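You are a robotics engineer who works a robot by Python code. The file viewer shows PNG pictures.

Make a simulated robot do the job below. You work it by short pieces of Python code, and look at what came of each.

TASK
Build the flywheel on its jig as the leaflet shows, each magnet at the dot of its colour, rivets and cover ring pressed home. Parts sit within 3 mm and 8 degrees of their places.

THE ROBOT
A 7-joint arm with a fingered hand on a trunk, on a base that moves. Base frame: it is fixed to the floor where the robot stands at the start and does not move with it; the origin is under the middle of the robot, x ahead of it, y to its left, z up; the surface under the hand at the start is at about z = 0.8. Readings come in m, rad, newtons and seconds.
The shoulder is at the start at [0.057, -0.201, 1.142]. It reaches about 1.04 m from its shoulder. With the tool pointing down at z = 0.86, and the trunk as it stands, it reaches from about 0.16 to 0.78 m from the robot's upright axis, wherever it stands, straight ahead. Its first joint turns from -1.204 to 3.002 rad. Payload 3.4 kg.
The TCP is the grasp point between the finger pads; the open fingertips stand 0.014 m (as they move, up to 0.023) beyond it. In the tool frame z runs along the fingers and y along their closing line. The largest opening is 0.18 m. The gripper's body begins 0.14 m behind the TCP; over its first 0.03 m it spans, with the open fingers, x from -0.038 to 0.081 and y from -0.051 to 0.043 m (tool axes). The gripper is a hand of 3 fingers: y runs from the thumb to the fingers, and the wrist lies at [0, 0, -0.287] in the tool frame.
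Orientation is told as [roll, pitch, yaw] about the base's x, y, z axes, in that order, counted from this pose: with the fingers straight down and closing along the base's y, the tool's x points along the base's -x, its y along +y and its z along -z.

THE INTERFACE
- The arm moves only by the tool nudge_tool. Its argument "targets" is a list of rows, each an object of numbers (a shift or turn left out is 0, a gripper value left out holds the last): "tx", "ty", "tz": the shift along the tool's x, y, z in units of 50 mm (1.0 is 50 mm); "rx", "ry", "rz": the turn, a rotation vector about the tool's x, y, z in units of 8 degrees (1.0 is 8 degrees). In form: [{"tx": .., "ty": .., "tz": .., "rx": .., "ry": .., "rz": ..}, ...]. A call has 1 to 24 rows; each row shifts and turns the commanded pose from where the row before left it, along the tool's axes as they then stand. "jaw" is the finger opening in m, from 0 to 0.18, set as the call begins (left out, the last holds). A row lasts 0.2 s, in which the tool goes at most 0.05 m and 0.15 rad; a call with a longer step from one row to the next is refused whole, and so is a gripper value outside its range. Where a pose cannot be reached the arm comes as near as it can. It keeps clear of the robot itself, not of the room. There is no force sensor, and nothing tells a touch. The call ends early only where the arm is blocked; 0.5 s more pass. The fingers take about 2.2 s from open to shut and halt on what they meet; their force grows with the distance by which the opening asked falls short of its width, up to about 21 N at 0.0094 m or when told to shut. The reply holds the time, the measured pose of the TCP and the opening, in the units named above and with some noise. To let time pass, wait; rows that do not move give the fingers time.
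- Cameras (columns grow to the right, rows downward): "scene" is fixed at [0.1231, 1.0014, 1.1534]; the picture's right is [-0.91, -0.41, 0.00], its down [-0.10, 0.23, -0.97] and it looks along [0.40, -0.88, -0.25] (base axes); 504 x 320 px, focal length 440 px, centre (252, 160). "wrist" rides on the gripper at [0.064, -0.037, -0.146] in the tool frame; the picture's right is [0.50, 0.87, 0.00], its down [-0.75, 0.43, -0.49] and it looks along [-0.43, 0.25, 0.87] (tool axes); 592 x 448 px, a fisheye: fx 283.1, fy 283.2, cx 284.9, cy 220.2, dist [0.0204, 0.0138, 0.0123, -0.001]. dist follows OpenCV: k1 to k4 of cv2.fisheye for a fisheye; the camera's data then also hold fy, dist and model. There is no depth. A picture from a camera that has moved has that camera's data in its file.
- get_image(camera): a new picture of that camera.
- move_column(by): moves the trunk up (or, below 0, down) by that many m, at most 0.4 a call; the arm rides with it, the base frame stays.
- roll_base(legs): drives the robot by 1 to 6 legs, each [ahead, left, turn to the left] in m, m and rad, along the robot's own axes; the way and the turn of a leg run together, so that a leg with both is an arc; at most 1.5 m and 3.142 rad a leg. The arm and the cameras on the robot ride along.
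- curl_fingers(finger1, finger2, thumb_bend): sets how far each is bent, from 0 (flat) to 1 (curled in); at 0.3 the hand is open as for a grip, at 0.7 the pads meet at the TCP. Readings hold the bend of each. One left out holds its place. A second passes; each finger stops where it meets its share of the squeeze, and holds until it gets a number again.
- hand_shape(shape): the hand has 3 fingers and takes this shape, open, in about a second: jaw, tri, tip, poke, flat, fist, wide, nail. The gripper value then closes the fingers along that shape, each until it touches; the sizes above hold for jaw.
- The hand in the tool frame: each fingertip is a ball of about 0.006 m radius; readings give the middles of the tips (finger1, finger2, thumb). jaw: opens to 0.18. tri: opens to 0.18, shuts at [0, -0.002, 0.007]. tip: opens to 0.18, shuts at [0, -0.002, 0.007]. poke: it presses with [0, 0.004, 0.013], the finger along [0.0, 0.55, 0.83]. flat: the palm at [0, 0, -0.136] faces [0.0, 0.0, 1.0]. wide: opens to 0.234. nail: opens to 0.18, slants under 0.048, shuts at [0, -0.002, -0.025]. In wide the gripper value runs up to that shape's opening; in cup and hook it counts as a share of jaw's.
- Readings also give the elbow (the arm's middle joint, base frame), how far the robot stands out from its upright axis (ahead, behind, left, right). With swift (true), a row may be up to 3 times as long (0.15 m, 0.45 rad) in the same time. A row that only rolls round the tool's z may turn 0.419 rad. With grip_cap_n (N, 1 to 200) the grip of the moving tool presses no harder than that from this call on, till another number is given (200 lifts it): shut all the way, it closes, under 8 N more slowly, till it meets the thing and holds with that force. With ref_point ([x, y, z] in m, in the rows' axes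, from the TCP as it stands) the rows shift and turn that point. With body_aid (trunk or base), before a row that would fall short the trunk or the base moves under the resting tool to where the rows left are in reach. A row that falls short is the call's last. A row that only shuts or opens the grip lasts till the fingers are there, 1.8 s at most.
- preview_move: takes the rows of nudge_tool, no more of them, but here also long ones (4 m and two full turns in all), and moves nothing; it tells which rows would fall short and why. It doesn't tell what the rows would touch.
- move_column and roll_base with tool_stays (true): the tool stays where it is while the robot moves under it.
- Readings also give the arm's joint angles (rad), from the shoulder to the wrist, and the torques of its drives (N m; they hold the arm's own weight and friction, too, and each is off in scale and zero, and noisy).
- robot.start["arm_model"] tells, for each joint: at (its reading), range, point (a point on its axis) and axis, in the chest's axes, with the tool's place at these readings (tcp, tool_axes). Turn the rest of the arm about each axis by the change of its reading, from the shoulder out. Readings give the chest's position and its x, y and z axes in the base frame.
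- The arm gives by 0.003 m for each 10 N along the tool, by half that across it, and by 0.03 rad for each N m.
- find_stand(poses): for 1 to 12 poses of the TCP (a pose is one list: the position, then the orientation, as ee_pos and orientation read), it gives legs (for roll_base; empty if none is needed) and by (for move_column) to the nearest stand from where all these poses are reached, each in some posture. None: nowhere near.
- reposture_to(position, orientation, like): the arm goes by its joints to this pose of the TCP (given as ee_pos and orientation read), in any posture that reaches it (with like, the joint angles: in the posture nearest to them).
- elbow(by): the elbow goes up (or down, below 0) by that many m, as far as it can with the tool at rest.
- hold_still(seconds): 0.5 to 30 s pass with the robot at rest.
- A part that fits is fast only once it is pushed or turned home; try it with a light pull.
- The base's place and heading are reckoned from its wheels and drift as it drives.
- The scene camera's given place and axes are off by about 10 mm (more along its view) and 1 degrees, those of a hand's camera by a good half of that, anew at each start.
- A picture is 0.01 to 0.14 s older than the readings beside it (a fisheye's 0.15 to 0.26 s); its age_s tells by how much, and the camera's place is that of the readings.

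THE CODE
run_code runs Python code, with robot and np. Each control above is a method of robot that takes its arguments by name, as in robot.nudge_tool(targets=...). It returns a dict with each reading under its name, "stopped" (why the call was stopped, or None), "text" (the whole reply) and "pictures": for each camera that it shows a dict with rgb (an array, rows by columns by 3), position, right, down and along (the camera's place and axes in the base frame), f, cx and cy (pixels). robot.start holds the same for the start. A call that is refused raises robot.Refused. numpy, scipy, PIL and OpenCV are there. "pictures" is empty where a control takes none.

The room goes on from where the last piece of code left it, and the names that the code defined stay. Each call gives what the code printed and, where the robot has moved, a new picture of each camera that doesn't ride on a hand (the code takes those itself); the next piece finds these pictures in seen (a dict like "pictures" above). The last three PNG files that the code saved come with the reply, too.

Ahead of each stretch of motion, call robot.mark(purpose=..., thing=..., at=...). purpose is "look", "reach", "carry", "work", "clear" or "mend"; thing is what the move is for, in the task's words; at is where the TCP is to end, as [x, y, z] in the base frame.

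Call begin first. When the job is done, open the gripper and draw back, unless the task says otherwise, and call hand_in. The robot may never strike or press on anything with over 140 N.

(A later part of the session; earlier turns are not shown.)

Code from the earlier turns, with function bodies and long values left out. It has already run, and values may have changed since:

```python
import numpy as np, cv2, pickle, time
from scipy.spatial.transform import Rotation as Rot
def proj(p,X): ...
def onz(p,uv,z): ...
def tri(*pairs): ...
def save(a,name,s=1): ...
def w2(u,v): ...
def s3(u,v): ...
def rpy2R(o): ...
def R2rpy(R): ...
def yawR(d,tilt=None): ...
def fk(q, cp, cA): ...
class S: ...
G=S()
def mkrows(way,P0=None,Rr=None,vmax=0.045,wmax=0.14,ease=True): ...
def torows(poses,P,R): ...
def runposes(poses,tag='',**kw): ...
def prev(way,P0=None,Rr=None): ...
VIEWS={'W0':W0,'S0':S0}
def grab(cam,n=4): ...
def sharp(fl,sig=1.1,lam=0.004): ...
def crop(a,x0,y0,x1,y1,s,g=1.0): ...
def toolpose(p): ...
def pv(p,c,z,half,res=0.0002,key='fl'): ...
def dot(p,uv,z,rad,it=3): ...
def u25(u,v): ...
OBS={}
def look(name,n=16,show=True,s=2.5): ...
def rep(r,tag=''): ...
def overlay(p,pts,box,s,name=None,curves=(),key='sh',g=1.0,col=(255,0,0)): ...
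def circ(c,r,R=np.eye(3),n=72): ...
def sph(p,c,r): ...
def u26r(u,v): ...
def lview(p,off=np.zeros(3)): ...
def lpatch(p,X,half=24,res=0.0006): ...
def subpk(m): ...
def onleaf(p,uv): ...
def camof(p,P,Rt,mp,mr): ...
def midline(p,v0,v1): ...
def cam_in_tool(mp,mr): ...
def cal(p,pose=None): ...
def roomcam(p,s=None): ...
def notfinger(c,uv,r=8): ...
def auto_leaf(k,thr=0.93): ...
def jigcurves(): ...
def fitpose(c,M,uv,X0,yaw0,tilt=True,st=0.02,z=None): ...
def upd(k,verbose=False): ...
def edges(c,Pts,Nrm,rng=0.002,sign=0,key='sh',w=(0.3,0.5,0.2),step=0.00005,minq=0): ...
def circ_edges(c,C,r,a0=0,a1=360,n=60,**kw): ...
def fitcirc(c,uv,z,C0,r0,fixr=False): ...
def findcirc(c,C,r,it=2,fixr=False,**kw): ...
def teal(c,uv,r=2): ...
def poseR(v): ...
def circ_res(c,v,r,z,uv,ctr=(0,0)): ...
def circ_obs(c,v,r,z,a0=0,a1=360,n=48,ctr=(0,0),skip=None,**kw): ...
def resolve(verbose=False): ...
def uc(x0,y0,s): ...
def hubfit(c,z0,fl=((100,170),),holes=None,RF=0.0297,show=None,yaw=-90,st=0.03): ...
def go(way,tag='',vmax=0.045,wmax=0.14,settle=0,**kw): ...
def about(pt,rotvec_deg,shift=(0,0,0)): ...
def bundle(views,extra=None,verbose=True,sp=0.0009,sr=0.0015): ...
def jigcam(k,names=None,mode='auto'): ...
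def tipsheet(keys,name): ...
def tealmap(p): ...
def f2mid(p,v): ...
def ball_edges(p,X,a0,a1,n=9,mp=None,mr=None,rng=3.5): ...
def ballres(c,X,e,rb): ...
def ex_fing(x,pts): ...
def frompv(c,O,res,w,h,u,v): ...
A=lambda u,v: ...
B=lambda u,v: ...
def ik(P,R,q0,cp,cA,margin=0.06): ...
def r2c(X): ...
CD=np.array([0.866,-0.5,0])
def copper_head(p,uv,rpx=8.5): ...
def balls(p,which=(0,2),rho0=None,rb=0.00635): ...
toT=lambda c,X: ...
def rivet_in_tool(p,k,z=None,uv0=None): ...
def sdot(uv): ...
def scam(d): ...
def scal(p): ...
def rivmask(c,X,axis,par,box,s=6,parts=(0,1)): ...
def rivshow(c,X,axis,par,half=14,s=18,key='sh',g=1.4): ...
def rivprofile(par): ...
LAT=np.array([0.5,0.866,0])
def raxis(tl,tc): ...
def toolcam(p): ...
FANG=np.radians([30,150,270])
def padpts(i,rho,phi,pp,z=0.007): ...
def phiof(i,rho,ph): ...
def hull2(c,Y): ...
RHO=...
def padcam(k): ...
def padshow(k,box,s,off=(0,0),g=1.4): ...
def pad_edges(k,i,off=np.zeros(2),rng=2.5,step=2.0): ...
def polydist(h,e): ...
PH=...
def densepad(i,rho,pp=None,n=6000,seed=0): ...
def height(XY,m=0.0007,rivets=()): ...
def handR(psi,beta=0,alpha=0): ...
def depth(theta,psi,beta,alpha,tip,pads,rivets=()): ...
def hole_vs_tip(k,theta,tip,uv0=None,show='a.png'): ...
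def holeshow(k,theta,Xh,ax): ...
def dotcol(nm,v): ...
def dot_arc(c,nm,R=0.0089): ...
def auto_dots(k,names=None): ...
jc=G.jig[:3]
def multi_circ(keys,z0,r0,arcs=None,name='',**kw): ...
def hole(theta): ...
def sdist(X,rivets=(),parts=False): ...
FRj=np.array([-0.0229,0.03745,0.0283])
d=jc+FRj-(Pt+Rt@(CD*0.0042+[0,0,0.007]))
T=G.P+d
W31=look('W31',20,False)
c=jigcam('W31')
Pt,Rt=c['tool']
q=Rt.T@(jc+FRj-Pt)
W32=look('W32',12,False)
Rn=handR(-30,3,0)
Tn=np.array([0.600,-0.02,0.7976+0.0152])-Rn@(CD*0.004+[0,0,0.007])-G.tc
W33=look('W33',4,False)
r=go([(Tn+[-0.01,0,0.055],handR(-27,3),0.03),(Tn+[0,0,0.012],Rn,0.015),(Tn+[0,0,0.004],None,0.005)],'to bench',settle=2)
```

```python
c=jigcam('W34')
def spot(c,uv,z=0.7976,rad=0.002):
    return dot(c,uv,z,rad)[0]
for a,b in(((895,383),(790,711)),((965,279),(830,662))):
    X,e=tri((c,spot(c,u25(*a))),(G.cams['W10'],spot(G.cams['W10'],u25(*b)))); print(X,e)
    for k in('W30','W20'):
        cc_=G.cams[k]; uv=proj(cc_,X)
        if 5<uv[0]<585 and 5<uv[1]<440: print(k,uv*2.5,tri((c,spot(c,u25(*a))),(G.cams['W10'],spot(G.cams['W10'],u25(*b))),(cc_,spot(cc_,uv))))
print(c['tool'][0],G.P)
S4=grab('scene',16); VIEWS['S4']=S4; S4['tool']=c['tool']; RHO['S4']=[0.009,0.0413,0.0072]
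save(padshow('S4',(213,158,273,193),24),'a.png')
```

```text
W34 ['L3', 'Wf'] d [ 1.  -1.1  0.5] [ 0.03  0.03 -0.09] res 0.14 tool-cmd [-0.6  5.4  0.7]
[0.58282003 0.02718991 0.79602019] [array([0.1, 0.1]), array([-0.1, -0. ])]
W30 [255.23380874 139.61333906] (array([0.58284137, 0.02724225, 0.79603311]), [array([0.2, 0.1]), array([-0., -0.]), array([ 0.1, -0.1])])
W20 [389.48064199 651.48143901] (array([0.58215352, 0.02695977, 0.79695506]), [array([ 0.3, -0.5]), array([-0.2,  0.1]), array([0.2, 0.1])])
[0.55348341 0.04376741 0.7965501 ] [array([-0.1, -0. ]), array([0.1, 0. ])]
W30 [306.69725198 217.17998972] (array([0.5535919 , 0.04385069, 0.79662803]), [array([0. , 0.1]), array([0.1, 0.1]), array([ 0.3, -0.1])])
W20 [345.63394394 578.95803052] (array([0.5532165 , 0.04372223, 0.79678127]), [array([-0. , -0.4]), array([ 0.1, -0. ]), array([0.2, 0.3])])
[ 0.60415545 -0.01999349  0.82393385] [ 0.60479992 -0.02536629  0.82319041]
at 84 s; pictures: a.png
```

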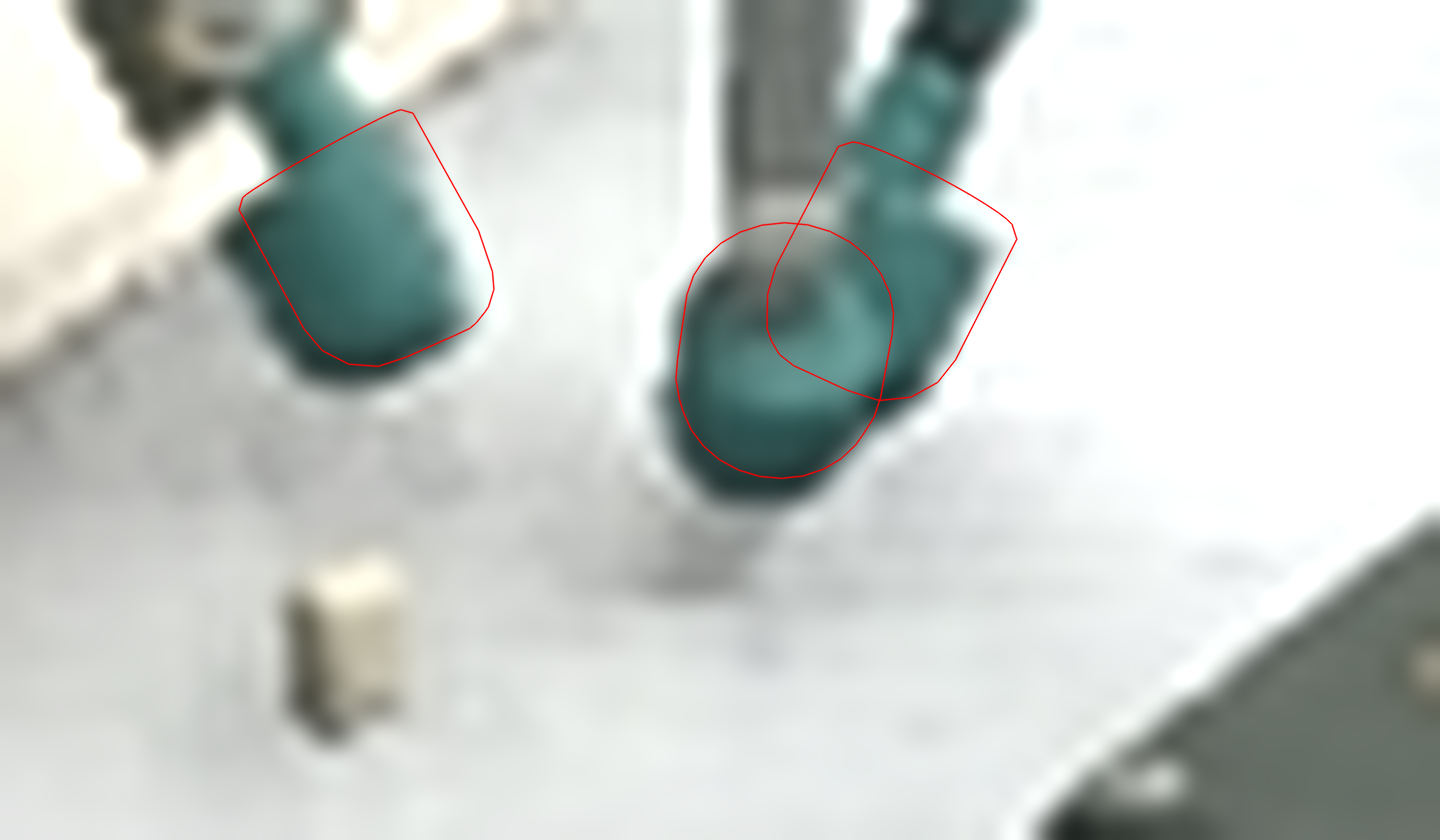

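```python
def jac(rd):
    q=np.array(rd['joint angles']); cp=np.array(rd['chest position']); P,Rk,pts=fk(q,cp,rd['chest axes']); J=np.zeros((6,7))
    for i in range(7):
        d=np.zeros(7); d[i]=1e-5; P2,R2,_=fk(q+d,cp,rd['chest axes']); J[:3,i]=(P2-P)/1e-5; J[3:,i]=Rot.from_matrix(R2@Rk.T).as_rotvec()/1e-5
    return J
def force(rd,ref):
    """force on the tool (N, base axes) from the change of the torques"""
    J=jac(rd)[:3]; dt=np.array(rd['joint torques'])-np.array(ref['joint torques']); w=1/np.array([.3,.3,.3,.35,.12,.12,.05])
    return np.round(-np.linalg.lstsq(J.T*w[:,None],dt*w,rcond=None)[0],1)
for i,l in enumerate(G.log):
    if 49<l[3]['clock']<80: print(l[0],l[3]['clock'],l[3]['joint torques'],force(l[3],G.log[i-1][3]),l[3]['fingertips'][0],l[3]['fingertips'][2])
```

```text
over r1 50.7 [16.78, -2.59, 13.3, -0.76, -0.69, 0.09, 0.22] [ 1.4  0.2 -6.7] [0.0359, 0.0209, 0.0074] [-0.0003, -0.0405, 0.0084]
curl 52.0 [16.52, -2.26, 12.98, -1.04, -0.61, 0.09, 0.17] [0.  0.3 0.5] [0.0229, 0.0128, 0.0084] [-0.0003, -0.0243, 0.0083]
down 53.4 [16.38, -2.03, 13.0, -0.54, -0.69, 0.18, 0.21] [-0.3 -0.   0.3] [0.0171, 0.0102, 0.0087] [0.0003, -0.0201, 0.0076]
curl 54.3 [16.69, -1.92, 13.05, -0.66, -0.62, 0.09, 0.15] [ 0.4  0.1 -0.6] [0.0133, 0.0078, 0.0073] [0.0005, -0.0154, 0.0071]
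pinch 55.5 [16.45, -2.11, 13.0, -0.67, -0.61, 0.09, 0.15] [-0.  -0.1  0.3] [0.0103, 0.0059, 0.0081] [-0.0008, -0.01, 0.0067]
lift 57.7 [16.03, -2.26, 12.96, -1.09, -0.73, 0.19, 0.19] [-0.8  0.   0.8] [0.0092, 0.0052, 0.0071] [-0.0001, -0.0106, 0.0073]
over hole 60.4 [6.1, -5.13, 12.94, 0.22, -0.71, 0.17, 0.21] [-3.7 -1.  13.8] [0.0092, 0.0052, 0.0071] [-0.0001, -0.0106, 0.0073]
near hole 61.9 [6.3, -5.06, 13.04, -0.16, -0.77, 0.24, 0.12] [-0.4  0.2 -0. ] [0.0092, 0.0052, 0.0071] [-0.0001, -0.0106, 0.0073]
into hole 63.2 [6.22, -4.88, 13.08, 0.03, -0.69, 0.25, 0.14] [ 0.3 -0.2 -0.1] [0.0092, 0.0052, 0.0071] [-0.0001, -0.0106, 0.0073]
deeper 64.6 [5.12, -4.37, 11.02, 0.13, -0.28, -0.15, 0.14] [1.3 0.4 2.7] [0.0088, 0.0053, 0.0076] [-0.0001, -0.0106, 0.0073]
ease 65.8 [5.06, -4.98, 11.43, 1.06, -0.35, 0.23, 0.22] [-0.9 -1.2  0.2] [0.0119, 0.0051, 0.0076] [-0.0001, -0.0106, 0.0073]
release 67.2 [5.03, -4.61, 10.89, 0.18, -0.05, -0.37, 0.13] [ 2.   0.9 -0.6] [0.0137, 0.0077, 0.0067] [-0.0002, -0.015, 0.0073]
over fallen 72.5 [7.59, -4.02, 13.36, 0.11, -0.72, -0.02, 0.11] [-1.5  0.2 -5.1] [0.0137, 0.0077, 0.0067] [-0.0002, -0.0162, 0.0081]
over fallen 74.1 [7.74, -3.11, 13.16, 0.42, -0.56, 0.16, 0.15] [ 0.3 -0.2  0.1] [0.0137, 0.0077, 0.0067] [0.0004, -0.0147, 0.008]
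down 75.7 [7.59, -2.69, 12.8, 0.8, -0.71, 0.11, 0.16] [-0.1  0.5  0.6] [0.0137, 0.0077, 0.0067] [0.0004, -0.0147, 0.008]
pinch 77.1 [7.94, -2.88, 12.95, 0.45, -0.65, 0.06, 0.14] [ 0.2 -0.1 -0.7] [0.0077, 0.0046, 0.0093] [-0.0001, -0.007, 0.0079]
wait 77.7 [7.99, -2.93, 12.8, 0.44, -0.67, 0.09, 0.13] [-0.1 -0.   0.2] [0.0077, 0.0046, 0.0093] [-0.0001, -0.007, 0.0079]
lift 79.4 [7.85, -4.85, 13.23, -0.51, -0.57, -0.03, 0.15] [-0.1 -0.7 -0.5] [0.0077, 0.0046, 0.0093] [-0.0001, -0.007, 0.0079]
at 84 s; pictures: none, as the robot has not moved
```

```python
ZT=0.7965
for n,X in dict(spA=[0.58282,0.02719,0.7962],spB=[0.55350,0.04378,0.7965]).items(): G.pts[n]=np.array(X)
def touch(first,step,nmax,thr=1.3,tag='touch'):
    ref=G.last
    r=go([(G.P+[0,0,-first],None,0.003)],tag,settle=1); f=force(r,ref); print('  F',f)
    for i in range(nmax):
        if f[2]>thr: break
        r=go([(G.P+[0,0,-step],None)],tag,settle=1); f=force(r,ref); print('  F',f)
    return f
touch(0.0052,0.001,4)
W35=look('W35',12,False)
def addspots(k):
    cc_=roomcam(VIEWS[k])
    for n in('spA','spB'):
        uv=proj(cc_,G.pts[n])
        if notfinger(cc_,uv,5): OBS[k,n]=spot(cc_,uv,0.7964)
addspots('W35'); c=jigcam('W35'); print(c['tool'][0])
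save(crop(W35['sh'],230,150,350,220,12,1.6),'a.png')
```

```text
touch t=84.7 pos=[ 0.6075 -0.0217  0.8205] err_mm=[2.7 3.7 2.5] rpy=[  2.3   1.1 -29.7] rerr=[-0.42 -0.23  0.29] w=0.0001 stop=None
   q [1.772, 0.883, -1.805, 1.286, 1.705, -1.401, -0.667] tips [[0.0077, 0.0046, 0.0093], [-0.0354, 0.021, 0.0069], [-0.0001, -0.007, 0.0079]] bend [0.68, 0.54, 0.7]
  F [-0.4  0.   0.8]
touch t=85.3 pos=[ 0.6075 -0.0221  0.8185] err_mm=[2.7 3.3 1.5] rpy=[  2.3   1.1 -29.7] rerr=[-0.42 -0.23  0.29] w=0.0001 stop=None
   q [1.77, 0.883, -1.805, 1.288, 1.703, -1.401, -0.665] tips [[0.0077, 0.0046, 0.0093], [-0.0354, 0.021, 0.0069], [-0.0001, -0.007, 0.0079]] bend [0.68, 0.54, 0.7]
  F [0.  0.2 0.7]
touch t=85.7 pos=[ 0.6074 -0.0225  0.8181] err_mm=[2.6 2.9 2.1] rpy=[  2.3   1.1 -29.7] rerr=[-0.42 -0.23  0.29] w=0.0001 stop=None
   q [1.768, 0.883, -1.803, 1.286, 1.703, -1.4, -0.667] tips [[0.0077, 0.0047, 0.0083], [-0.0354, 0.021, 0.0069], [-0.0001, -0.007, 0.0079]] bend [0.68, 0.54, 0.7]
  F [-0.3  0.   2.5]
W35 cam-tool [ 0.6072 -0.0235  0.8184] minus cmd [2.39 1.86 2.42] [-0.41 -0.28  0.27]
W35 ['spA', 'spB', 'Wf'] d [-0.4  1.3 -0.5] [-0.03  0.01 -0.04] res 0.18 tool-cmd [-0.3  6.   1.9]
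[ 0.60447757 -0.01935689  0.81792235]
at 86 s; pictures: scene, a.png
```

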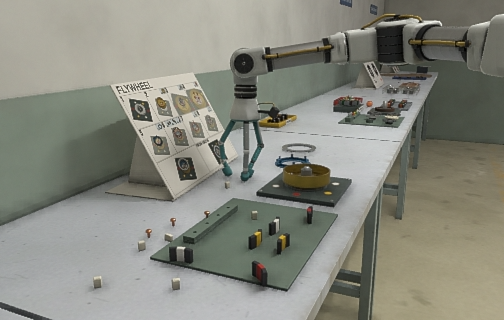

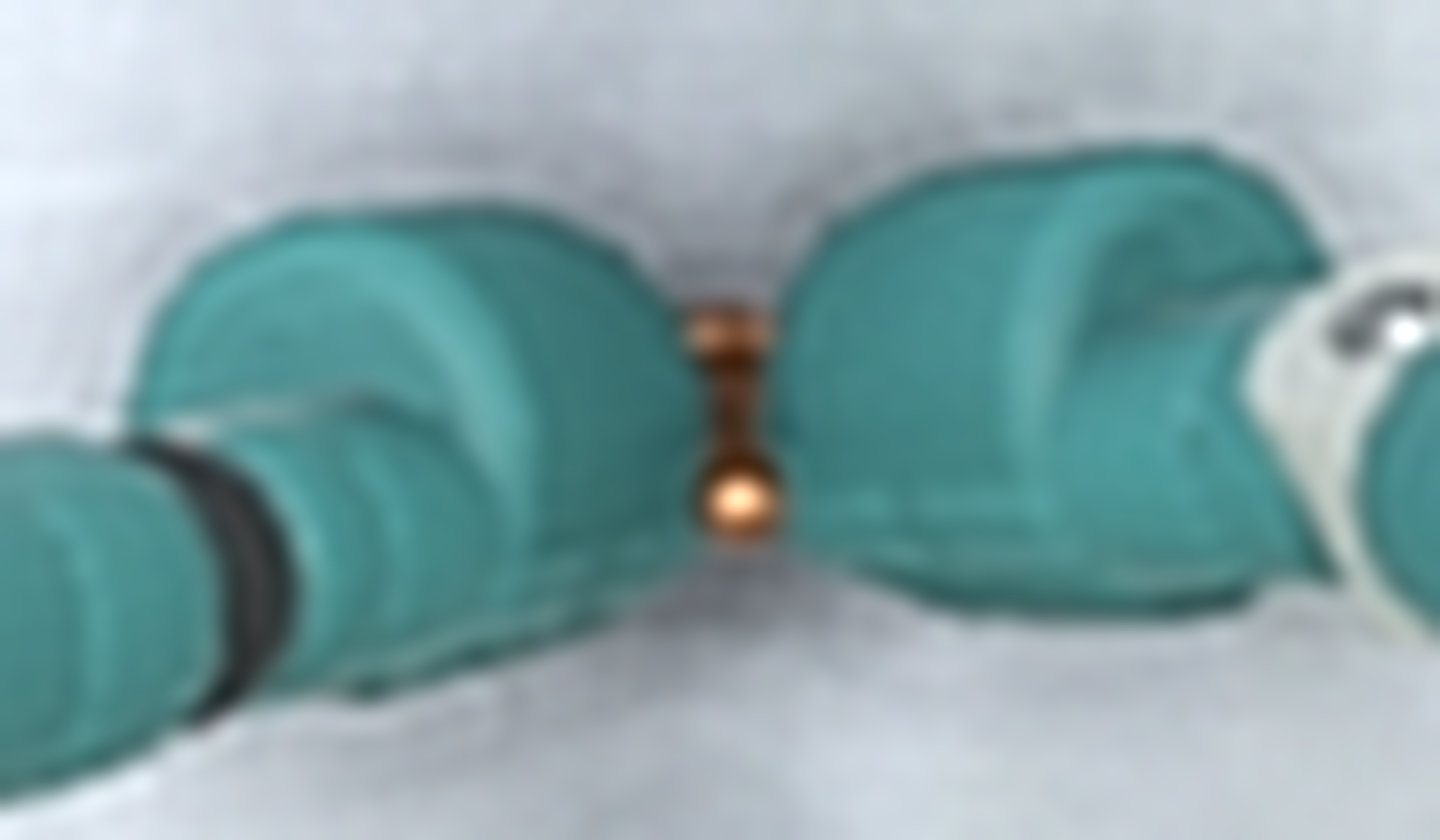

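```python
robot.mark(purpose='mend',thing='fallen rivet',at=(G.P+[-0.029,0,0.003]).tolist())
r=go([(G.P+[0,0,0.001],None)]+[(G.P+[0,0,0.003],None)]*6,'open',jaw=0.029)
W36=look('W36',6,False); save(crop(W36['sh'],200,130,380,260,6,1.5),'b.png')
print(r['joint torques'])
```

```text
open t=87.7 pos=[ 0.6074 -0.022   0.8215] err_mm=[2.6 3.4 2.5] rpy=[  2.3   1.1 -29.7] rerr=[-0.42 -0.23  0.29] w=0.0345 stop=None
   q [1.772, 0.885, -1.801, 1.29, 1.703, -1.405, -0.665] tips [[0.0175, 0.0108, 0.0071], [-0.029, 0.0163, 0.0065], [0.0003, -0.0212, 0.0079]] bend [0.64, 0.58, 0.64]
W36 cam-tool [ 0.6067 -0.0222  0.8194] minus cmd [1.89 3.2  0.37] [-0.36 -0.23  0.22]
[15.19, -2.47, 12.51, -0.53, -0.61, 0.08, 0.18]
at 88 s; pictures: scene, b.png
```

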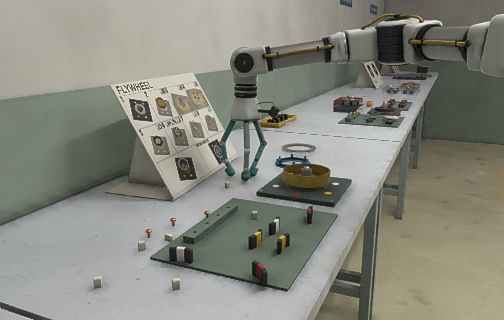

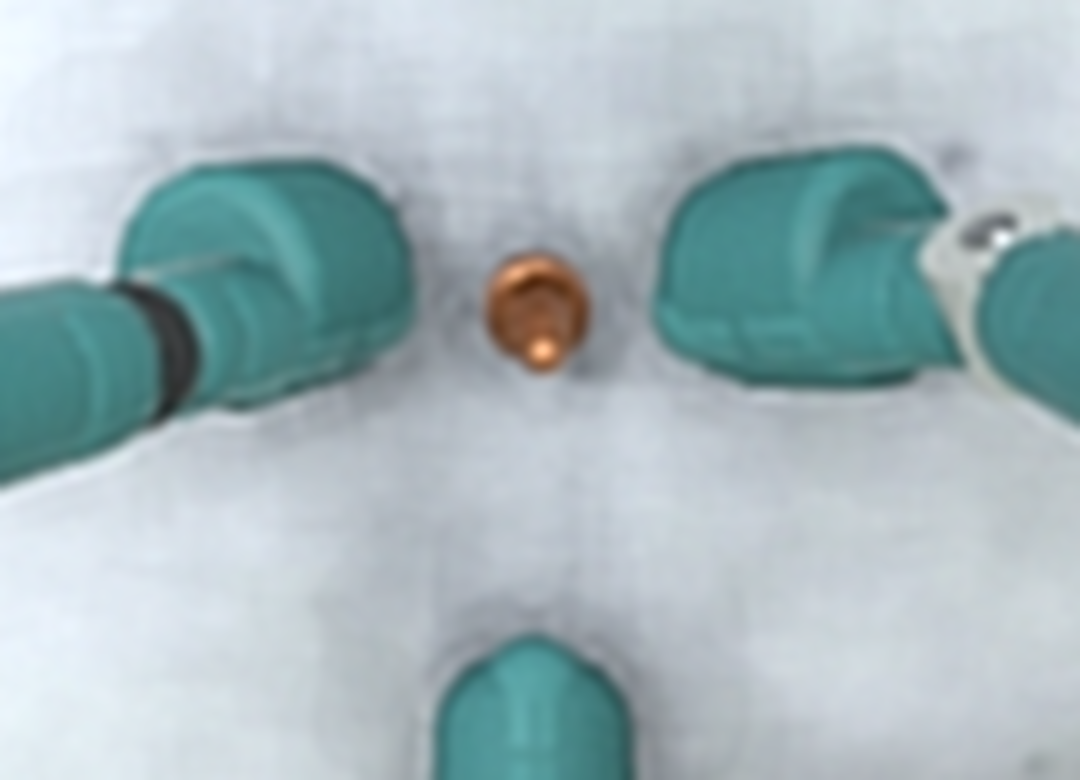

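```python
r=go([(G.P+[-0.029,0.0004,-0.0003],None,0.003)],'push',settle=4,grip_cap_n=8)
W37=look('W37',10,False); save(crop(W37['sh'],200,130,380,260,6,1.5),'b.png')
print(r['joint torques'])
```

```text
push t=90.7 pos=[ 0.5785 -0.0209  0.821 ] err_mm=[2.7 4.1 2.3] rpy=[  2.3   1.1 -29.7] rerr=[-0.42 -0.23  0.29] w=0.0285 stop=None
   q [1.78, 0.97, -1.799, 1.436, 1.677, -1.403, -0.602] tips [[0.0175, 0.0108, 0.0071], [-0.0183, 0.01, 0.0076], [0.0003, -0.0212, 0.0079]] bend [0.64, 0.63, 0.64]
W37 cam-tool [ 0.5777 -0.0224  0.8192] minus cmd [1.92 2.6  0.47] [-0.45 -0.17  0.3 ]
[13.53, -2.71, 12.6, -0.32, -0.5, -0.01, 0.15]
at 91 s; pictures: scene, b.png
```

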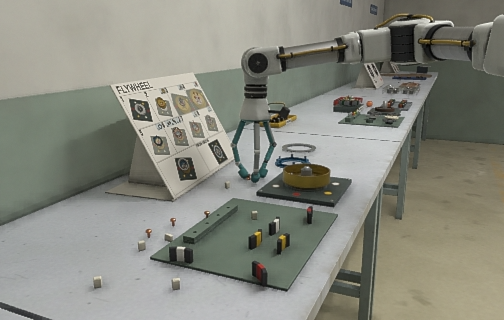

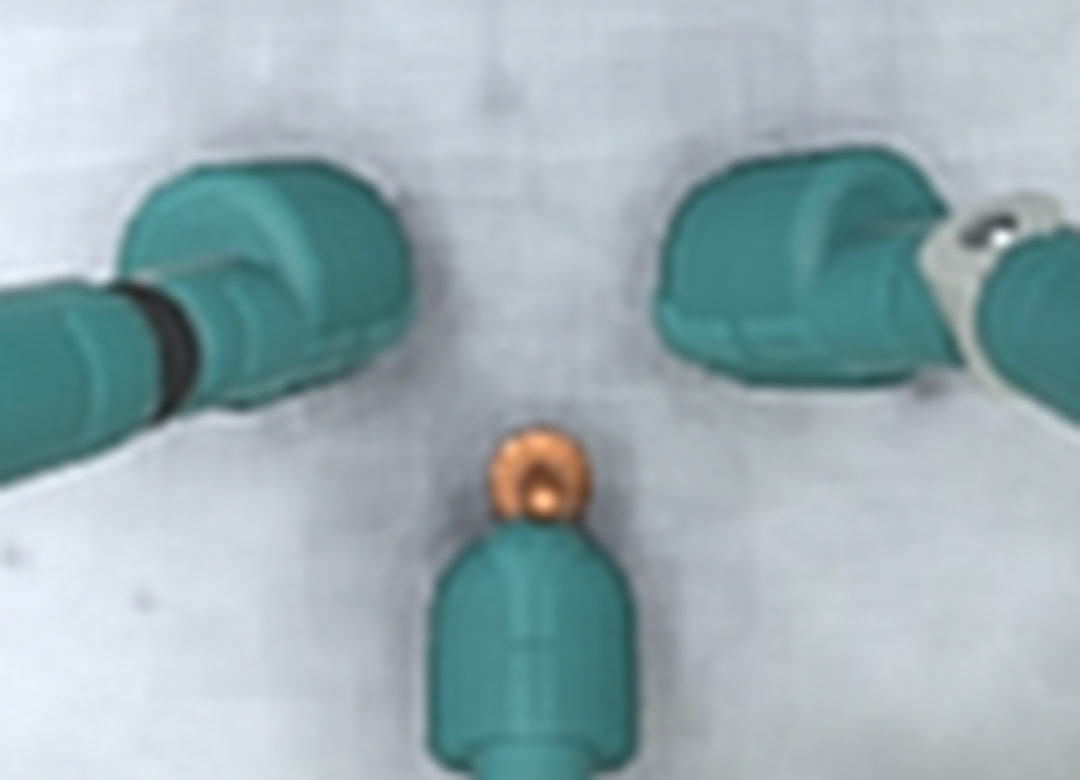

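```python
P0=G.P.copy()
r=go([(P0+[-0.007,0,0.0035],None,0.004),(P0+[-0.016,0,0.0035],None,0.0045)],'push',settle=5)
W38=look('W38',10,False); save(crop(W38['sh'],200,130,380,260,6,1.5),'b.png')
print(r['joint torques'])
```

```text
push t=92.7 pos=[ 0.5617 -0.0205  0.8249] err_mm=[1.9 4.5 2.7] rpy=[  2.8   1.5 -29.7] rerr=[ 0.13 -0.08  0.28] w=0.028 stop=None
   q [1.789, 1.018, -1.794, 1.506, 1.674, -1.412, -0.578] tips [[0.0175, 0.0108, 0.0071], [-0.0181, 0.0111, 0.0066], [0.0003, -0.0212, 0.0079]] bend [0.64, 0.63, 0.64]
W38 cam-tool [ 0.5615 -0.0222  0.8242] minus cmd [1.68 2.73 1.96] [ 0.04 -0.11  0.22]
[12.61, -2.17, 12.15, 0.02, -0.31, -0.16, 0.17]
at 93 s; pictures: scene, b.png
```

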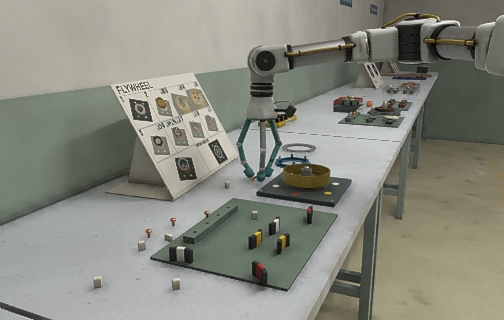

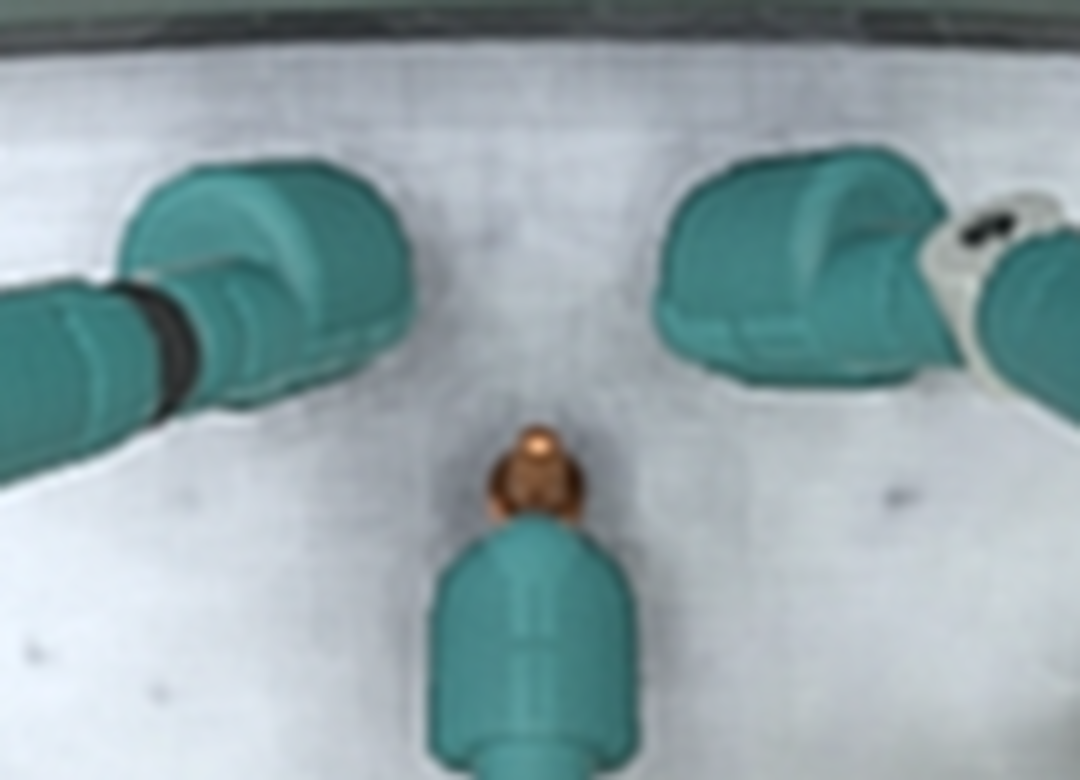

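```python
P0=G.P.copy()
r=go([(P0+[-0.006,0,0.0005],None,0.003),(P0+[-0.006,0,0.007],None,0.0035)],'roll',settle=6)
W39=look('W39',10,False); save(crop(W39['sh'],200,130,380,260,6,1.5),'b.png')
print(r['joint torques'])
```

```text
roll t=95.2 pos=[ 0.5567 -0.0222  0.8313] err_mm=[2.9 2.8 2.1] rpy=[  2.6   1.5 -29.7] rerr=[ 0.03 -0.03  0.23] w=0.0278 stop=None
   q [1.798, 1.033, -1.787, 1.531, 1.674, -1.426, -0.569] tips [[0.0175, 0.0108, 0.0071], [-0.0186, 0.0098, 0.0083], [0.0003, -0.0212, 0.0079]] bend [0.64, 0.64, 0.64]
W39 cam-tool [ 0.5557 -0.0228  0.8313] minus cmd [1.87 2.13 2.15] [ 0.02 -0.03  0.26]
[13.03, -2.73, 13.16, 0.01, -0.58, 0.13, 0.14]
at 95 s; pictures: scene, b.png
```

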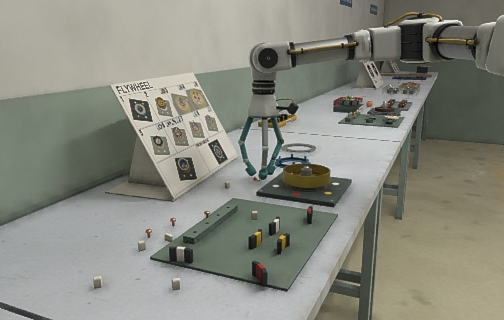

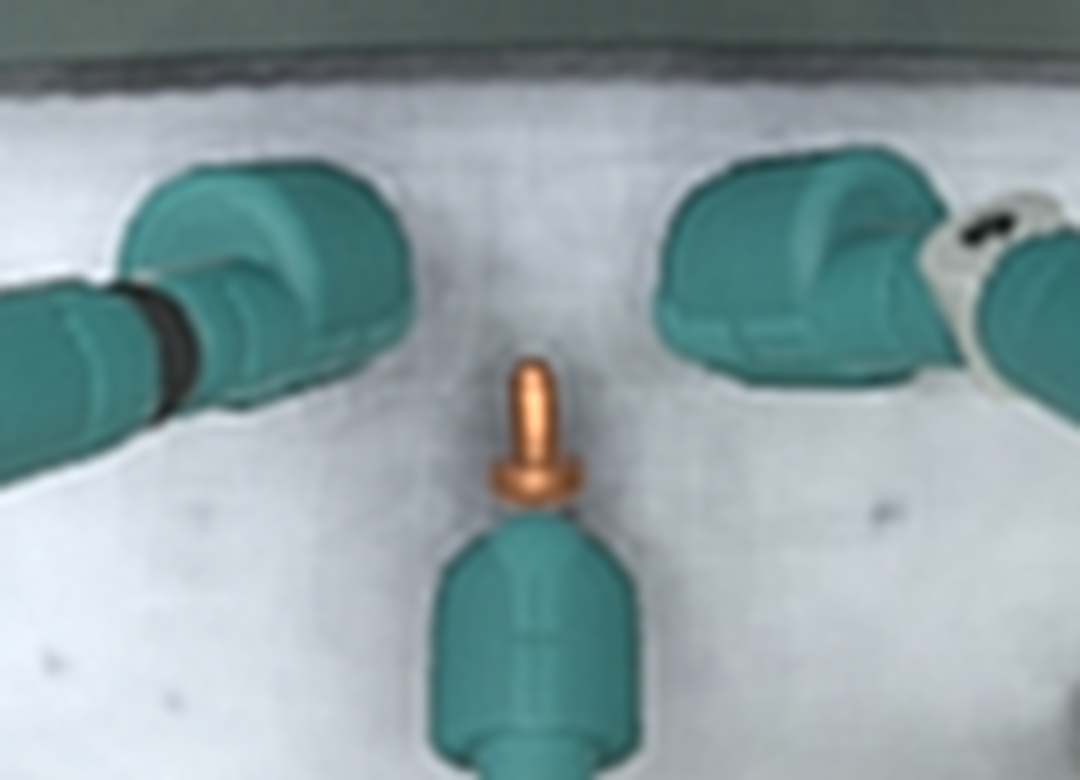

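```python
b=grab('wrist',80); W39['fl']=(W39['fl']*10+b['fl']*80)/90; W39['sh']=sharp(W39['fl'],1.15,0.0015)
addspots('W39'); c=jigcam('W39'); print(c['tool'][0])
im,X=pv(c,onz(c,uc(200,130,6)(534,440),ZT+0.0045),ZT+0.0045,0.015,0.00003,'sh')
im=np.ascontiguousarray((im*1.3).clip(0,255).astype(np.uint8))
for i in range(0,1000,100): cv2.line(im,(i,0),(i,12),(0,0,255),1); cv2.line(im,(0,i),(12,i),(0,0,255),1)
save(im,'a.png'); print(X[500,500])
```

```text
W39 ['spA', 'L7', 'Yf', 'Wf'] d [ 0.1  0.6 -1.5] [ 0.04  0.01 -0.04] res 0.2 tool-cmd [-0.3  5.5  0.6]
[ 0.55345594 -0.01941654  0.8298028 ]
[ 0.5693434  -0.01799342  0.801     ]
at 95 s; pictures: a.png
```

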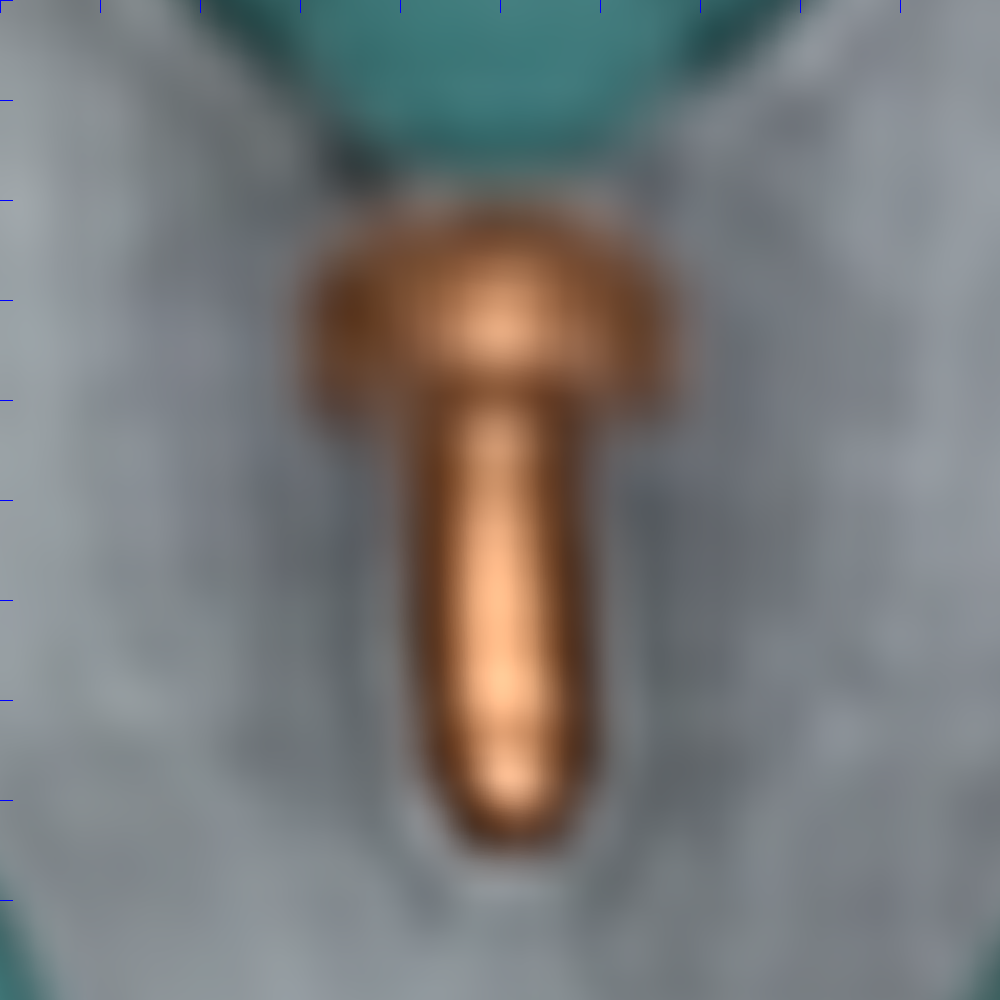

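```python
def rivprofile(par=None):
    # z=0 at the middle of the head's cylindrical band; tip at -0.0133
    return np.array([(0.003,0.0037),(0.0046,0.0029),(0.0055,0.0013),(0.0055,-0.0013)]),np.array([(0.0025,-0.0013),(0.0025,-0.0105),(0.0013,-0.0133)])
LTIP=0.0133
def headpts(X,a):
    a=np.array(a,float); a/=np.linalg.norm(a); e1=np.cross(a,[0.3,1,0.1]); e1/=np.linalg.norm(e1); e2=np.cross(a,e1); t=np.linspace(0,2*np.pi,48,endpoint=False); D=np.cos(t)[:,None]*e1+np.sin(t)[:,None]*e2
    return np.vstack([X+a*z+D*r for r,z in rivprofile()[0]])
_k=np.arange(6000)+.5; _zz=1-2*_k/6000; DIRS=np.stack([np.sqrt(1-_zz**2)*np.cos(_k*2.39996),np.sqrt(1-_zz**2)*np.sin(_k*2.39996),_zz],1)
EXT={0:0.0010,1:0.0010,2:0.0004}
def pad_support(i,rho,D):
    """support values of pad and ball (tool frame) along the directions D"""
    phi=phiof(i,rho,PH); u=np.array([np.cos(FANG[i]),np.sin(FANG[i]),0]); ez=np.array([0,0,1.]); a=-u*np.sin(phi)+ez*np.cos(phi); n=-u*np.cos(phi)-ez*np.sin(phi); B=u*rho+ez*(0.007+EXT[i])
    Rp=0.01145; rr=0.00857; C=B-n*0.00535+a*(0.00526-rr); Ct=B-n*0.00535-a*0.0198; da=D@a; sa=np.sqrt(np.clip(1-da**2,0,1))
    return np.maximum(D@C+(Rp-rr)*sa+rr,D@Ct+Rp*sa),D@B+0.0061
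def contact(i,Y):
    """closing radius at first touch of points Y (tool frame) and the normal (pad to thing)"""
    D=DIRS[(DIRS@(LAT*(1 if i==2 else -1)))>0.3]; m=(Y@D.T).min(0); lo,hi=0.002,0.03
    for it in range(18):
        rho=(lo+hi)/2; g=[(m-s) for s in pad_support(i,rho,D)]; gap=min(x.max() for x in g)
        if gap>0: hi=rho
        else: lo=rho
    j=int(np.argmin([x.max() for x in g])); return rho,D[np.argmax(g[j])],('pad','ball')[j]
def lowest(i,rho,R): return max(s[0] for s in pad_support(i,rho,(R.T@[0,0,-1.])[None]))
def grip_eval(R,off,axis):
    """off: head centre from the TCP in base axes"""
    Y=headpts(R.T@off,R.T@np.array(axis,float)); out=[]
    cd=R@CD; cd[2]=0; cd/=np.linalg.norm(cd)
    for i in(0,2):
        rho,n,w=contact(i,Y); nw=R@n; out.append((round(rho*1e3,1),w,'down',round(np.degrees(np.arcsin(-nw[2]))),'cam',round(np.degrees(np.arcsin(nw@cd))),'low',round((lowest(i,rho-0.001,R)+off[2])*1e3,1)))
    return out
cdw=np.array([-1.,0,0]); latw=np.array([0,1.,0])
print('lying')
for al in(0,-12):
  for be in(5,):
    R=handR(-30,be,al)
    for cs in(0.007,0.009,0.011):
        low=max(lowest(i,0.010,R) for i in(0,2)); off=cdw*cs+latw*0.0008+[0,0,-(low+0.0006-0.0057)]+np.array([np.sin(np.radians(-al))*0.012,0,0])
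        print(al,be,cs,grip_eval(R,off,[np.cos(np.radians(19)),0,np.sin(np.radians(19))]))
print('standing')
for al in(0,-10,-20):
  R=handR(-30,4,al)
  for cs in(0.008,0.010):
    for zz in(0.009,0.011,0.013):
        off=R@(CD*cs+[0,0,zz]); print(al,cs,zz,grip_eval(R,off,[0,0,1]))
```

```text
lying
0 5 0.007 [(11.0, 'ball', 'down', 37, 'cam', 12, 'low', np.float64(5.1)), (11.6, 'ball', 'down', 27, 'cam', 7, 'low', np.float64(5.0))]
0 5 0.009 [(10.9, 'pad', 'down', 27, 'cam', -7, 'low', np.float64(5.1)), (10.9, 'pad', 'down', 26, 'cam', -6, 'low', np.float64(4.9))]
0 5 0.011 [(11.1, 'pad', 'down', 27, 'cam', 0, 'low', np.float64(5.1)), (10.9, 'pad', 'down', 26, 'cam', 4, 'low', np.float64(4.9))]
-12 5 0.007 [(10.4, 'pad', 'down', 27, 'cam', -11, 'low', np.float64(5.1)), (11.2, 'ball', 'down', 33, 'cam', 3, 'low', np.float64(5.0))]
-12 5 0.009 [(10.8, 'pad', 'down', 25, 'cam', -9, 'low', np.float64(5.1)), (10.9, 'pad', 'down', 27, 'cam', -7, 'low', np.float64(5.0))]
-12 5 0.011 [(11.1, 'pad', 'down', 24, 'cam', -3, 'low', np.float64(5.1)), (11.1, 'pad', 'down', 24, 'cam', -3, 'low', np.float64(5.0))]
standing
0 0.008 0.009 [(13.4, 'ball', 'down', 4, 'cam', 6, 'low', np.float64(10.1)), (13.2, 'ball', 'down', 0, 'cam', 8, 'low', np.float64(9.7))]
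0 0.008 0.011 [(12.9, 'ball', 'down', 22, 'cam', 9, 'low', np.float64(8.1)), (12.8, 'ball', 'down', 15, 'cam', 8, 'low', np.float64(7.7))]
0 0.008 0.013 [(11.8, 'ball', 'down', 29, 'cam', 11, 'low', np.float64(6.3)), (11.4, 'ball', 'down', 29, 'cam', 9, 'low', np.float64(5.7))]
0 0.01 0.009 [(12.8, 'pad', 'down', 5, 'cam', -1, 'low', np.float64(10.1)), (12.7, 'pad', 'down', 4, 'cam', -1, 'low', np.float64(9.7))]
0 0.01 0.011 [(12.6, 'pad', 'down', 17, 'cam', -1, 'low', np.float64(8.2)), (12.1, 'pad', 'down', 16, 'cam', -1, 'low', np.float64(7.7))]
0 0.01 0.013 [(11.8, 'pad', 'down', 27, 'cam', -2, 'low', np.float64(6.3)), (10.9, 'pad', 'down', 30, 'cam', -1, 'low', np.float64(5.7))]
-10 0.008 0.009 [(13.4, 'ball', 'down', 8, 'cam', 4, 'low', np.float64(10.5)), (13.2, 'ball', 'down', 0, 'cam', 5, 'low', np.float64(10.1))]
-10 0.008 0.011 [(12.9, 'ball', 'down', 27, 'cam', 3, 'low', np.float64(8.5)), (12.8, 'ball', 'down', 16, 'cam', 5, 'low', np.float64(8.1))]
-10 0.008 0.013 [(11.8, 'ball', 'down', 31, 'cam', 6, 'low', np.float64(6.6)), (11.3, 'ball', 'down', 29, 'cam', 6, 'low', np.float64(6.0))]
-10 0.01 0.009 [(12.9, 'ball', 'down', 10, 'cam', 16, 'low', np.float64(10.2)), (12.7, 'pad', 'down', 4, 'cam', -1, 'low', np.float64(9.7))]
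-10 0.01 0.011 [(12.6, 'pad', 'down', 14, 'cam', -5, 'low', np.float64(8.2)), (12.1, 'pad', 'down', 14, 'cam', -2, 'low', np.float64(7.7))]
-10 0.01 0.013 [(11.8, 'pad', 'down', 28, 'cam', -5, 'low', np.float64(6.3)), (10.9, 'pad', 'down', 29, 'cam', -2, 'low', np.float64(5.6))]
-20 0.008 0.009 [(13.4, 'ball', 'down', 9, 'cam', 2, 'low', np.float64(10.9)), (13.2, 'ball', 'down', 1, 'cam', 5, 'low', np.float64(10.6))]
-20 0.008 0.011 [(12.9, 'ball', 'down', 27, 'cam', 2, 'low', np.float64(9.0)), (12.8, 'ball', 'down', 17, 'cam', 2, 'low', np.float64(8.7))]
-20 0.008 0.013 [(11.7, 'ball', 'down', 31, 'cam', 0, 'low', np.float64(7.0)), (11.3, 'ball', 'down', 30, 'cam', 1, 'low', np.float64(6.6))]
-20 0.01 0.009 [(12.9, 'ball', 'down', 15, 'cam', 15, 'low', np.float64(10.2)), (12.7, 'ball', 'down', 6, 'cam', 14, 'low', np.float64(9.9))]
-20 0.01 0.011 [(12.6, 'pad', 'down', 15, 'cam', -7, 'low', np.float64(8.3)), (12.1, 'pad', 'down', 15, 'cam', -6, 'low', np.float64(7.9))]
-20 0.01 0.013 [(11.9, 'pad', 'down', 25, 'cam', -11, 'low', np.float64(6.4)), (11.0, 'pad', 'down', 28, 'cam', -7, 'low', np.float64(5.8))]
at 95 s; pictures: none, as the robot has not moved
```

```python
import inspect
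names=[n for n,v in list(globals().items()) if inspect.isfunction(v)]
import dis
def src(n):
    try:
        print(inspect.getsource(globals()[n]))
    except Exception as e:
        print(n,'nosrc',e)
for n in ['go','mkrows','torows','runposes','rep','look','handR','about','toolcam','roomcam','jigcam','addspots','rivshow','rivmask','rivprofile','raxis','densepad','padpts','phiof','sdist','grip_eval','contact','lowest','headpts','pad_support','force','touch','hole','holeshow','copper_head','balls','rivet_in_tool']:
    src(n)
p=look('c0',n=16)
print(G.P,G.R,G.last.keys())
```

```text
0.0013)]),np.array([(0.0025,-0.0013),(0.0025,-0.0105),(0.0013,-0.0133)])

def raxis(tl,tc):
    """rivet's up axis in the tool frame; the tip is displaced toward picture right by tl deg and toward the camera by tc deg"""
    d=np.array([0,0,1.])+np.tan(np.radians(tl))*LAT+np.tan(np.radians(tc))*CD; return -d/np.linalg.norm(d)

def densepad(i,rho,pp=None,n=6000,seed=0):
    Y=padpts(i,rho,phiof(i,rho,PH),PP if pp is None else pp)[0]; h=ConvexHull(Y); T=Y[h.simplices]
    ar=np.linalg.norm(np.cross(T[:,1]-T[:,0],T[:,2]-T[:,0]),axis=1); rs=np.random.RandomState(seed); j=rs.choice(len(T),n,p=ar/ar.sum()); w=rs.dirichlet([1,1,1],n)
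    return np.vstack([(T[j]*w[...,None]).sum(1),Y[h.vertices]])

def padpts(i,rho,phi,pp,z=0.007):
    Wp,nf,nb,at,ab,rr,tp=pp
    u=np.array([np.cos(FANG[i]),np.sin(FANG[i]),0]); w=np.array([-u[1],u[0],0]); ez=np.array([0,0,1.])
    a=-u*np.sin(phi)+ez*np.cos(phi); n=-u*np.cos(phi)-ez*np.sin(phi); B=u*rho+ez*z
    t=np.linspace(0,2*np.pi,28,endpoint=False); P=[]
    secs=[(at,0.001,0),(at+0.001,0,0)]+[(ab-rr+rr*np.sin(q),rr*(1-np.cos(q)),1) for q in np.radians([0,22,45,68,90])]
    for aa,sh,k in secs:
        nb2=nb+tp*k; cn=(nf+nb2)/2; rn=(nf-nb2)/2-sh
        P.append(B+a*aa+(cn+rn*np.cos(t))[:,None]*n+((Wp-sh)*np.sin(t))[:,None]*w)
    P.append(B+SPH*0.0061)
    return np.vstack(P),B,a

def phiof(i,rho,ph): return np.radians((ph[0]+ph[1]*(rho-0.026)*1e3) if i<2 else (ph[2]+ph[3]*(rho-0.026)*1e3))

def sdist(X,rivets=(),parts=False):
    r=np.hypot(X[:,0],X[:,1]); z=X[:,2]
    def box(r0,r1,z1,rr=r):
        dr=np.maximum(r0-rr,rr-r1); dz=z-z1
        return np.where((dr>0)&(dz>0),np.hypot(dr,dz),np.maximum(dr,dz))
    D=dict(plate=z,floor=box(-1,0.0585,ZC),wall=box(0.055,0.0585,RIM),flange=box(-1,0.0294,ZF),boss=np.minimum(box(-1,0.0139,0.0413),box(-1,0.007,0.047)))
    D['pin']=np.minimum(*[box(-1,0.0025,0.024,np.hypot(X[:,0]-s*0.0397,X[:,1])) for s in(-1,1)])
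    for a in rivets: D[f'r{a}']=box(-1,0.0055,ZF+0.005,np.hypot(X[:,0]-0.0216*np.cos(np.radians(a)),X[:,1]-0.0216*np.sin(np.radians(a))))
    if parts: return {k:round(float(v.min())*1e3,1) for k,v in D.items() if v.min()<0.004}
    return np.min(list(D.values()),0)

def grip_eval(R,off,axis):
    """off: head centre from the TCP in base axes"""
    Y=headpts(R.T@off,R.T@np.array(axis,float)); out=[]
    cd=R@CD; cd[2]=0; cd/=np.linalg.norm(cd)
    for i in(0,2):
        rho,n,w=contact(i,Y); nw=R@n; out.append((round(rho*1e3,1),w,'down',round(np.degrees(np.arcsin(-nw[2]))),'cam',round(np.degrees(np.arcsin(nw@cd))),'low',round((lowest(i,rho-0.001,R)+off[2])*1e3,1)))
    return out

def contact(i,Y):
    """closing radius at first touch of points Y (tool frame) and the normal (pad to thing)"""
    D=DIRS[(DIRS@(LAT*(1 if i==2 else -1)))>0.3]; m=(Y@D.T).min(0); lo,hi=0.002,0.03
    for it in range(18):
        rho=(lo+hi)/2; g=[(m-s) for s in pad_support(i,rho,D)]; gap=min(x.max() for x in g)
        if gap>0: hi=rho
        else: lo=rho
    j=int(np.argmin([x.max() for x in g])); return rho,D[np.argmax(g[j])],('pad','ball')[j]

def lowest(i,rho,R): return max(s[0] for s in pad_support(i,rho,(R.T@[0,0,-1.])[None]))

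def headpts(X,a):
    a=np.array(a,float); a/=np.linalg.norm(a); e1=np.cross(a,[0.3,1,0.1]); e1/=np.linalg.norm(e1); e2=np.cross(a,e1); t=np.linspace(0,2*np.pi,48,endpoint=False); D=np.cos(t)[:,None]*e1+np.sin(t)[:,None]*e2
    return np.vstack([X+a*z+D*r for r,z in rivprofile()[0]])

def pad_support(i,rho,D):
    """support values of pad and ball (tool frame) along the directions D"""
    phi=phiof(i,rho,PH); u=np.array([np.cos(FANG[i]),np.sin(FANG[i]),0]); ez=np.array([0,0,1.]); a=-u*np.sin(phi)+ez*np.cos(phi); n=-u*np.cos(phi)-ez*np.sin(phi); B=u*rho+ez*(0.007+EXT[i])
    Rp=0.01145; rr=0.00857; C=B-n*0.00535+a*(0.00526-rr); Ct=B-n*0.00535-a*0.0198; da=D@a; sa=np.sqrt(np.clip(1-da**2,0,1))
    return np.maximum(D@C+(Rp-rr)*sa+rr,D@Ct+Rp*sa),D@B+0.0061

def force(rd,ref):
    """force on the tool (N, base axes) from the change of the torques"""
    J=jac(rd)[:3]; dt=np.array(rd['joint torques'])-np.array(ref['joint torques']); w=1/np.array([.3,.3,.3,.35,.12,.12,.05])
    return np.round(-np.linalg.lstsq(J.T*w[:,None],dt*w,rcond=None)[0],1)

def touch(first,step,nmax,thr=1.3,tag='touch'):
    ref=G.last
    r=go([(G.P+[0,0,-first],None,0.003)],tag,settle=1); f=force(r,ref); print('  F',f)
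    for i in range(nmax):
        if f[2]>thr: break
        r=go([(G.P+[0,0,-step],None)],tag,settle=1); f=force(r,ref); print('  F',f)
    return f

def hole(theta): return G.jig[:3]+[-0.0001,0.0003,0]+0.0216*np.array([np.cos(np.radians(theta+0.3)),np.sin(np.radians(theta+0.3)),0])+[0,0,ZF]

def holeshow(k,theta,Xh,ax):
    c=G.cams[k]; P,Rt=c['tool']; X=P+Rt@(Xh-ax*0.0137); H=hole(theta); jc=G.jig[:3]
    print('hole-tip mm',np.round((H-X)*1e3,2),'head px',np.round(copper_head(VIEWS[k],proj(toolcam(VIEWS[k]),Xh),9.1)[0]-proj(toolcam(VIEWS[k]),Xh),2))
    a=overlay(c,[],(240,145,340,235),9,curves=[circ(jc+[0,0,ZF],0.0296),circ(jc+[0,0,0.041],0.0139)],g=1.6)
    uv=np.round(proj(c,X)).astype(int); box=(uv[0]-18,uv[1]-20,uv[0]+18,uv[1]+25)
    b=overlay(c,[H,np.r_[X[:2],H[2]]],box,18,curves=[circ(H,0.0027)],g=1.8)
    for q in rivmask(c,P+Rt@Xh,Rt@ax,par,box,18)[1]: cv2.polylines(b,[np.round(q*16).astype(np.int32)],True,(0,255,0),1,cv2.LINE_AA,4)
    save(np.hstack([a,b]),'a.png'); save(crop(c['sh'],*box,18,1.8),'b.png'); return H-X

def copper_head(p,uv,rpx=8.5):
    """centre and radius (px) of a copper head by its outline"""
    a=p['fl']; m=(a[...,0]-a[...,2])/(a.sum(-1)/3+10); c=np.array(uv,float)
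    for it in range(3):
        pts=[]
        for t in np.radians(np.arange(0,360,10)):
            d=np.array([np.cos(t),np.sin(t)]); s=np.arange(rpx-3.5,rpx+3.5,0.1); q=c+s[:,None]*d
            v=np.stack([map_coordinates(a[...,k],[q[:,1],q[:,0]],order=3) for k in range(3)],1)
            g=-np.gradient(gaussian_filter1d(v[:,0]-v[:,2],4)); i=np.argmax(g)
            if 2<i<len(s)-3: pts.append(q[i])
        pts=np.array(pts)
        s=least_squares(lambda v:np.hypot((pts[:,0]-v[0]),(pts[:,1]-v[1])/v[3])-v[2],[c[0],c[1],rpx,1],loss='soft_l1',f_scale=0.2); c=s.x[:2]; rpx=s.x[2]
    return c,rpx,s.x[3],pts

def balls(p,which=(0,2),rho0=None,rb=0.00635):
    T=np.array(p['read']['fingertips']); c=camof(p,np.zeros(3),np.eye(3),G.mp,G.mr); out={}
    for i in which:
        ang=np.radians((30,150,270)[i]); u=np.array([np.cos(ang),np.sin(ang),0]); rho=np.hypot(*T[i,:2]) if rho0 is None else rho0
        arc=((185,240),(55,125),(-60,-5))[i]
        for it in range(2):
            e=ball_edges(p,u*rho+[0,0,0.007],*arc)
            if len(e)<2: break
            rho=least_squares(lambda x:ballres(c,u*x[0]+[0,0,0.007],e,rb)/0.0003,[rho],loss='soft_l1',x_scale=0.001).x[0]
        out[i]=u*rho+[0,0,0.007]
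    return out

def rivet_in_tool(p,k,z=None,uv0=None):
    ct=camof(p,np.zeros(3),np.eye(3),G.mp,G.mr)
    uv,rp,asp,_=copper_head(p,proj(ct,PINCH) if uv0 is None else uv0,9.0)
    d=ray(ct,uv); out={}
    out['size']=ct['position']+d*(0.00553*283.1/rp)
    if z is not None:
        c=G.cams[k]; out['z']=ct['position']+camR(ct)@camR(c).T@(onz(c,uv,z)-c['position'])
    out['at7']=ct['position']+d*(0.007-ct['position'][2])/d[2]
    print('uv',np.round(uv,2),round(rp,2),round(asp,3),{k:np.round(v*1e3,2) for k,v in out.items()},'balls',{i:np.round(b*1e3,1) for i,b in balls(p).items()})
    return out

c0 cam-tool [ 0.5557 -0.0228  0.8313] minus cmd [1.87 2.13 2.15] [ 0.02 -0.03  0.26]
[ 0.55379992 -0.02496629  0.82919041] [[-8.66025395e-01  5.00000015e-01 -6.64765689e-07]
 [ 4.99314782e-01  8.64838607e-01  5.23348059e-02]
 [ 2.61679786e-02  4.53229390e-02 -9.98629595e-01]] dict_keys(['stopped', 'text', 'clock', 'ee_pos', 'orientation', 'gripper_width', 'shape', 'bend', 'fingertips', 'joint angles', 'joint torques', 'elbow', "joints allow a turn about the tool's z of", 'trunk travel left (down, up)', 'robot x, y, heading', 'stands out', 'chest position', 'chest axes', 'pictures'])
at 95 s; pictures: c0.png
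```

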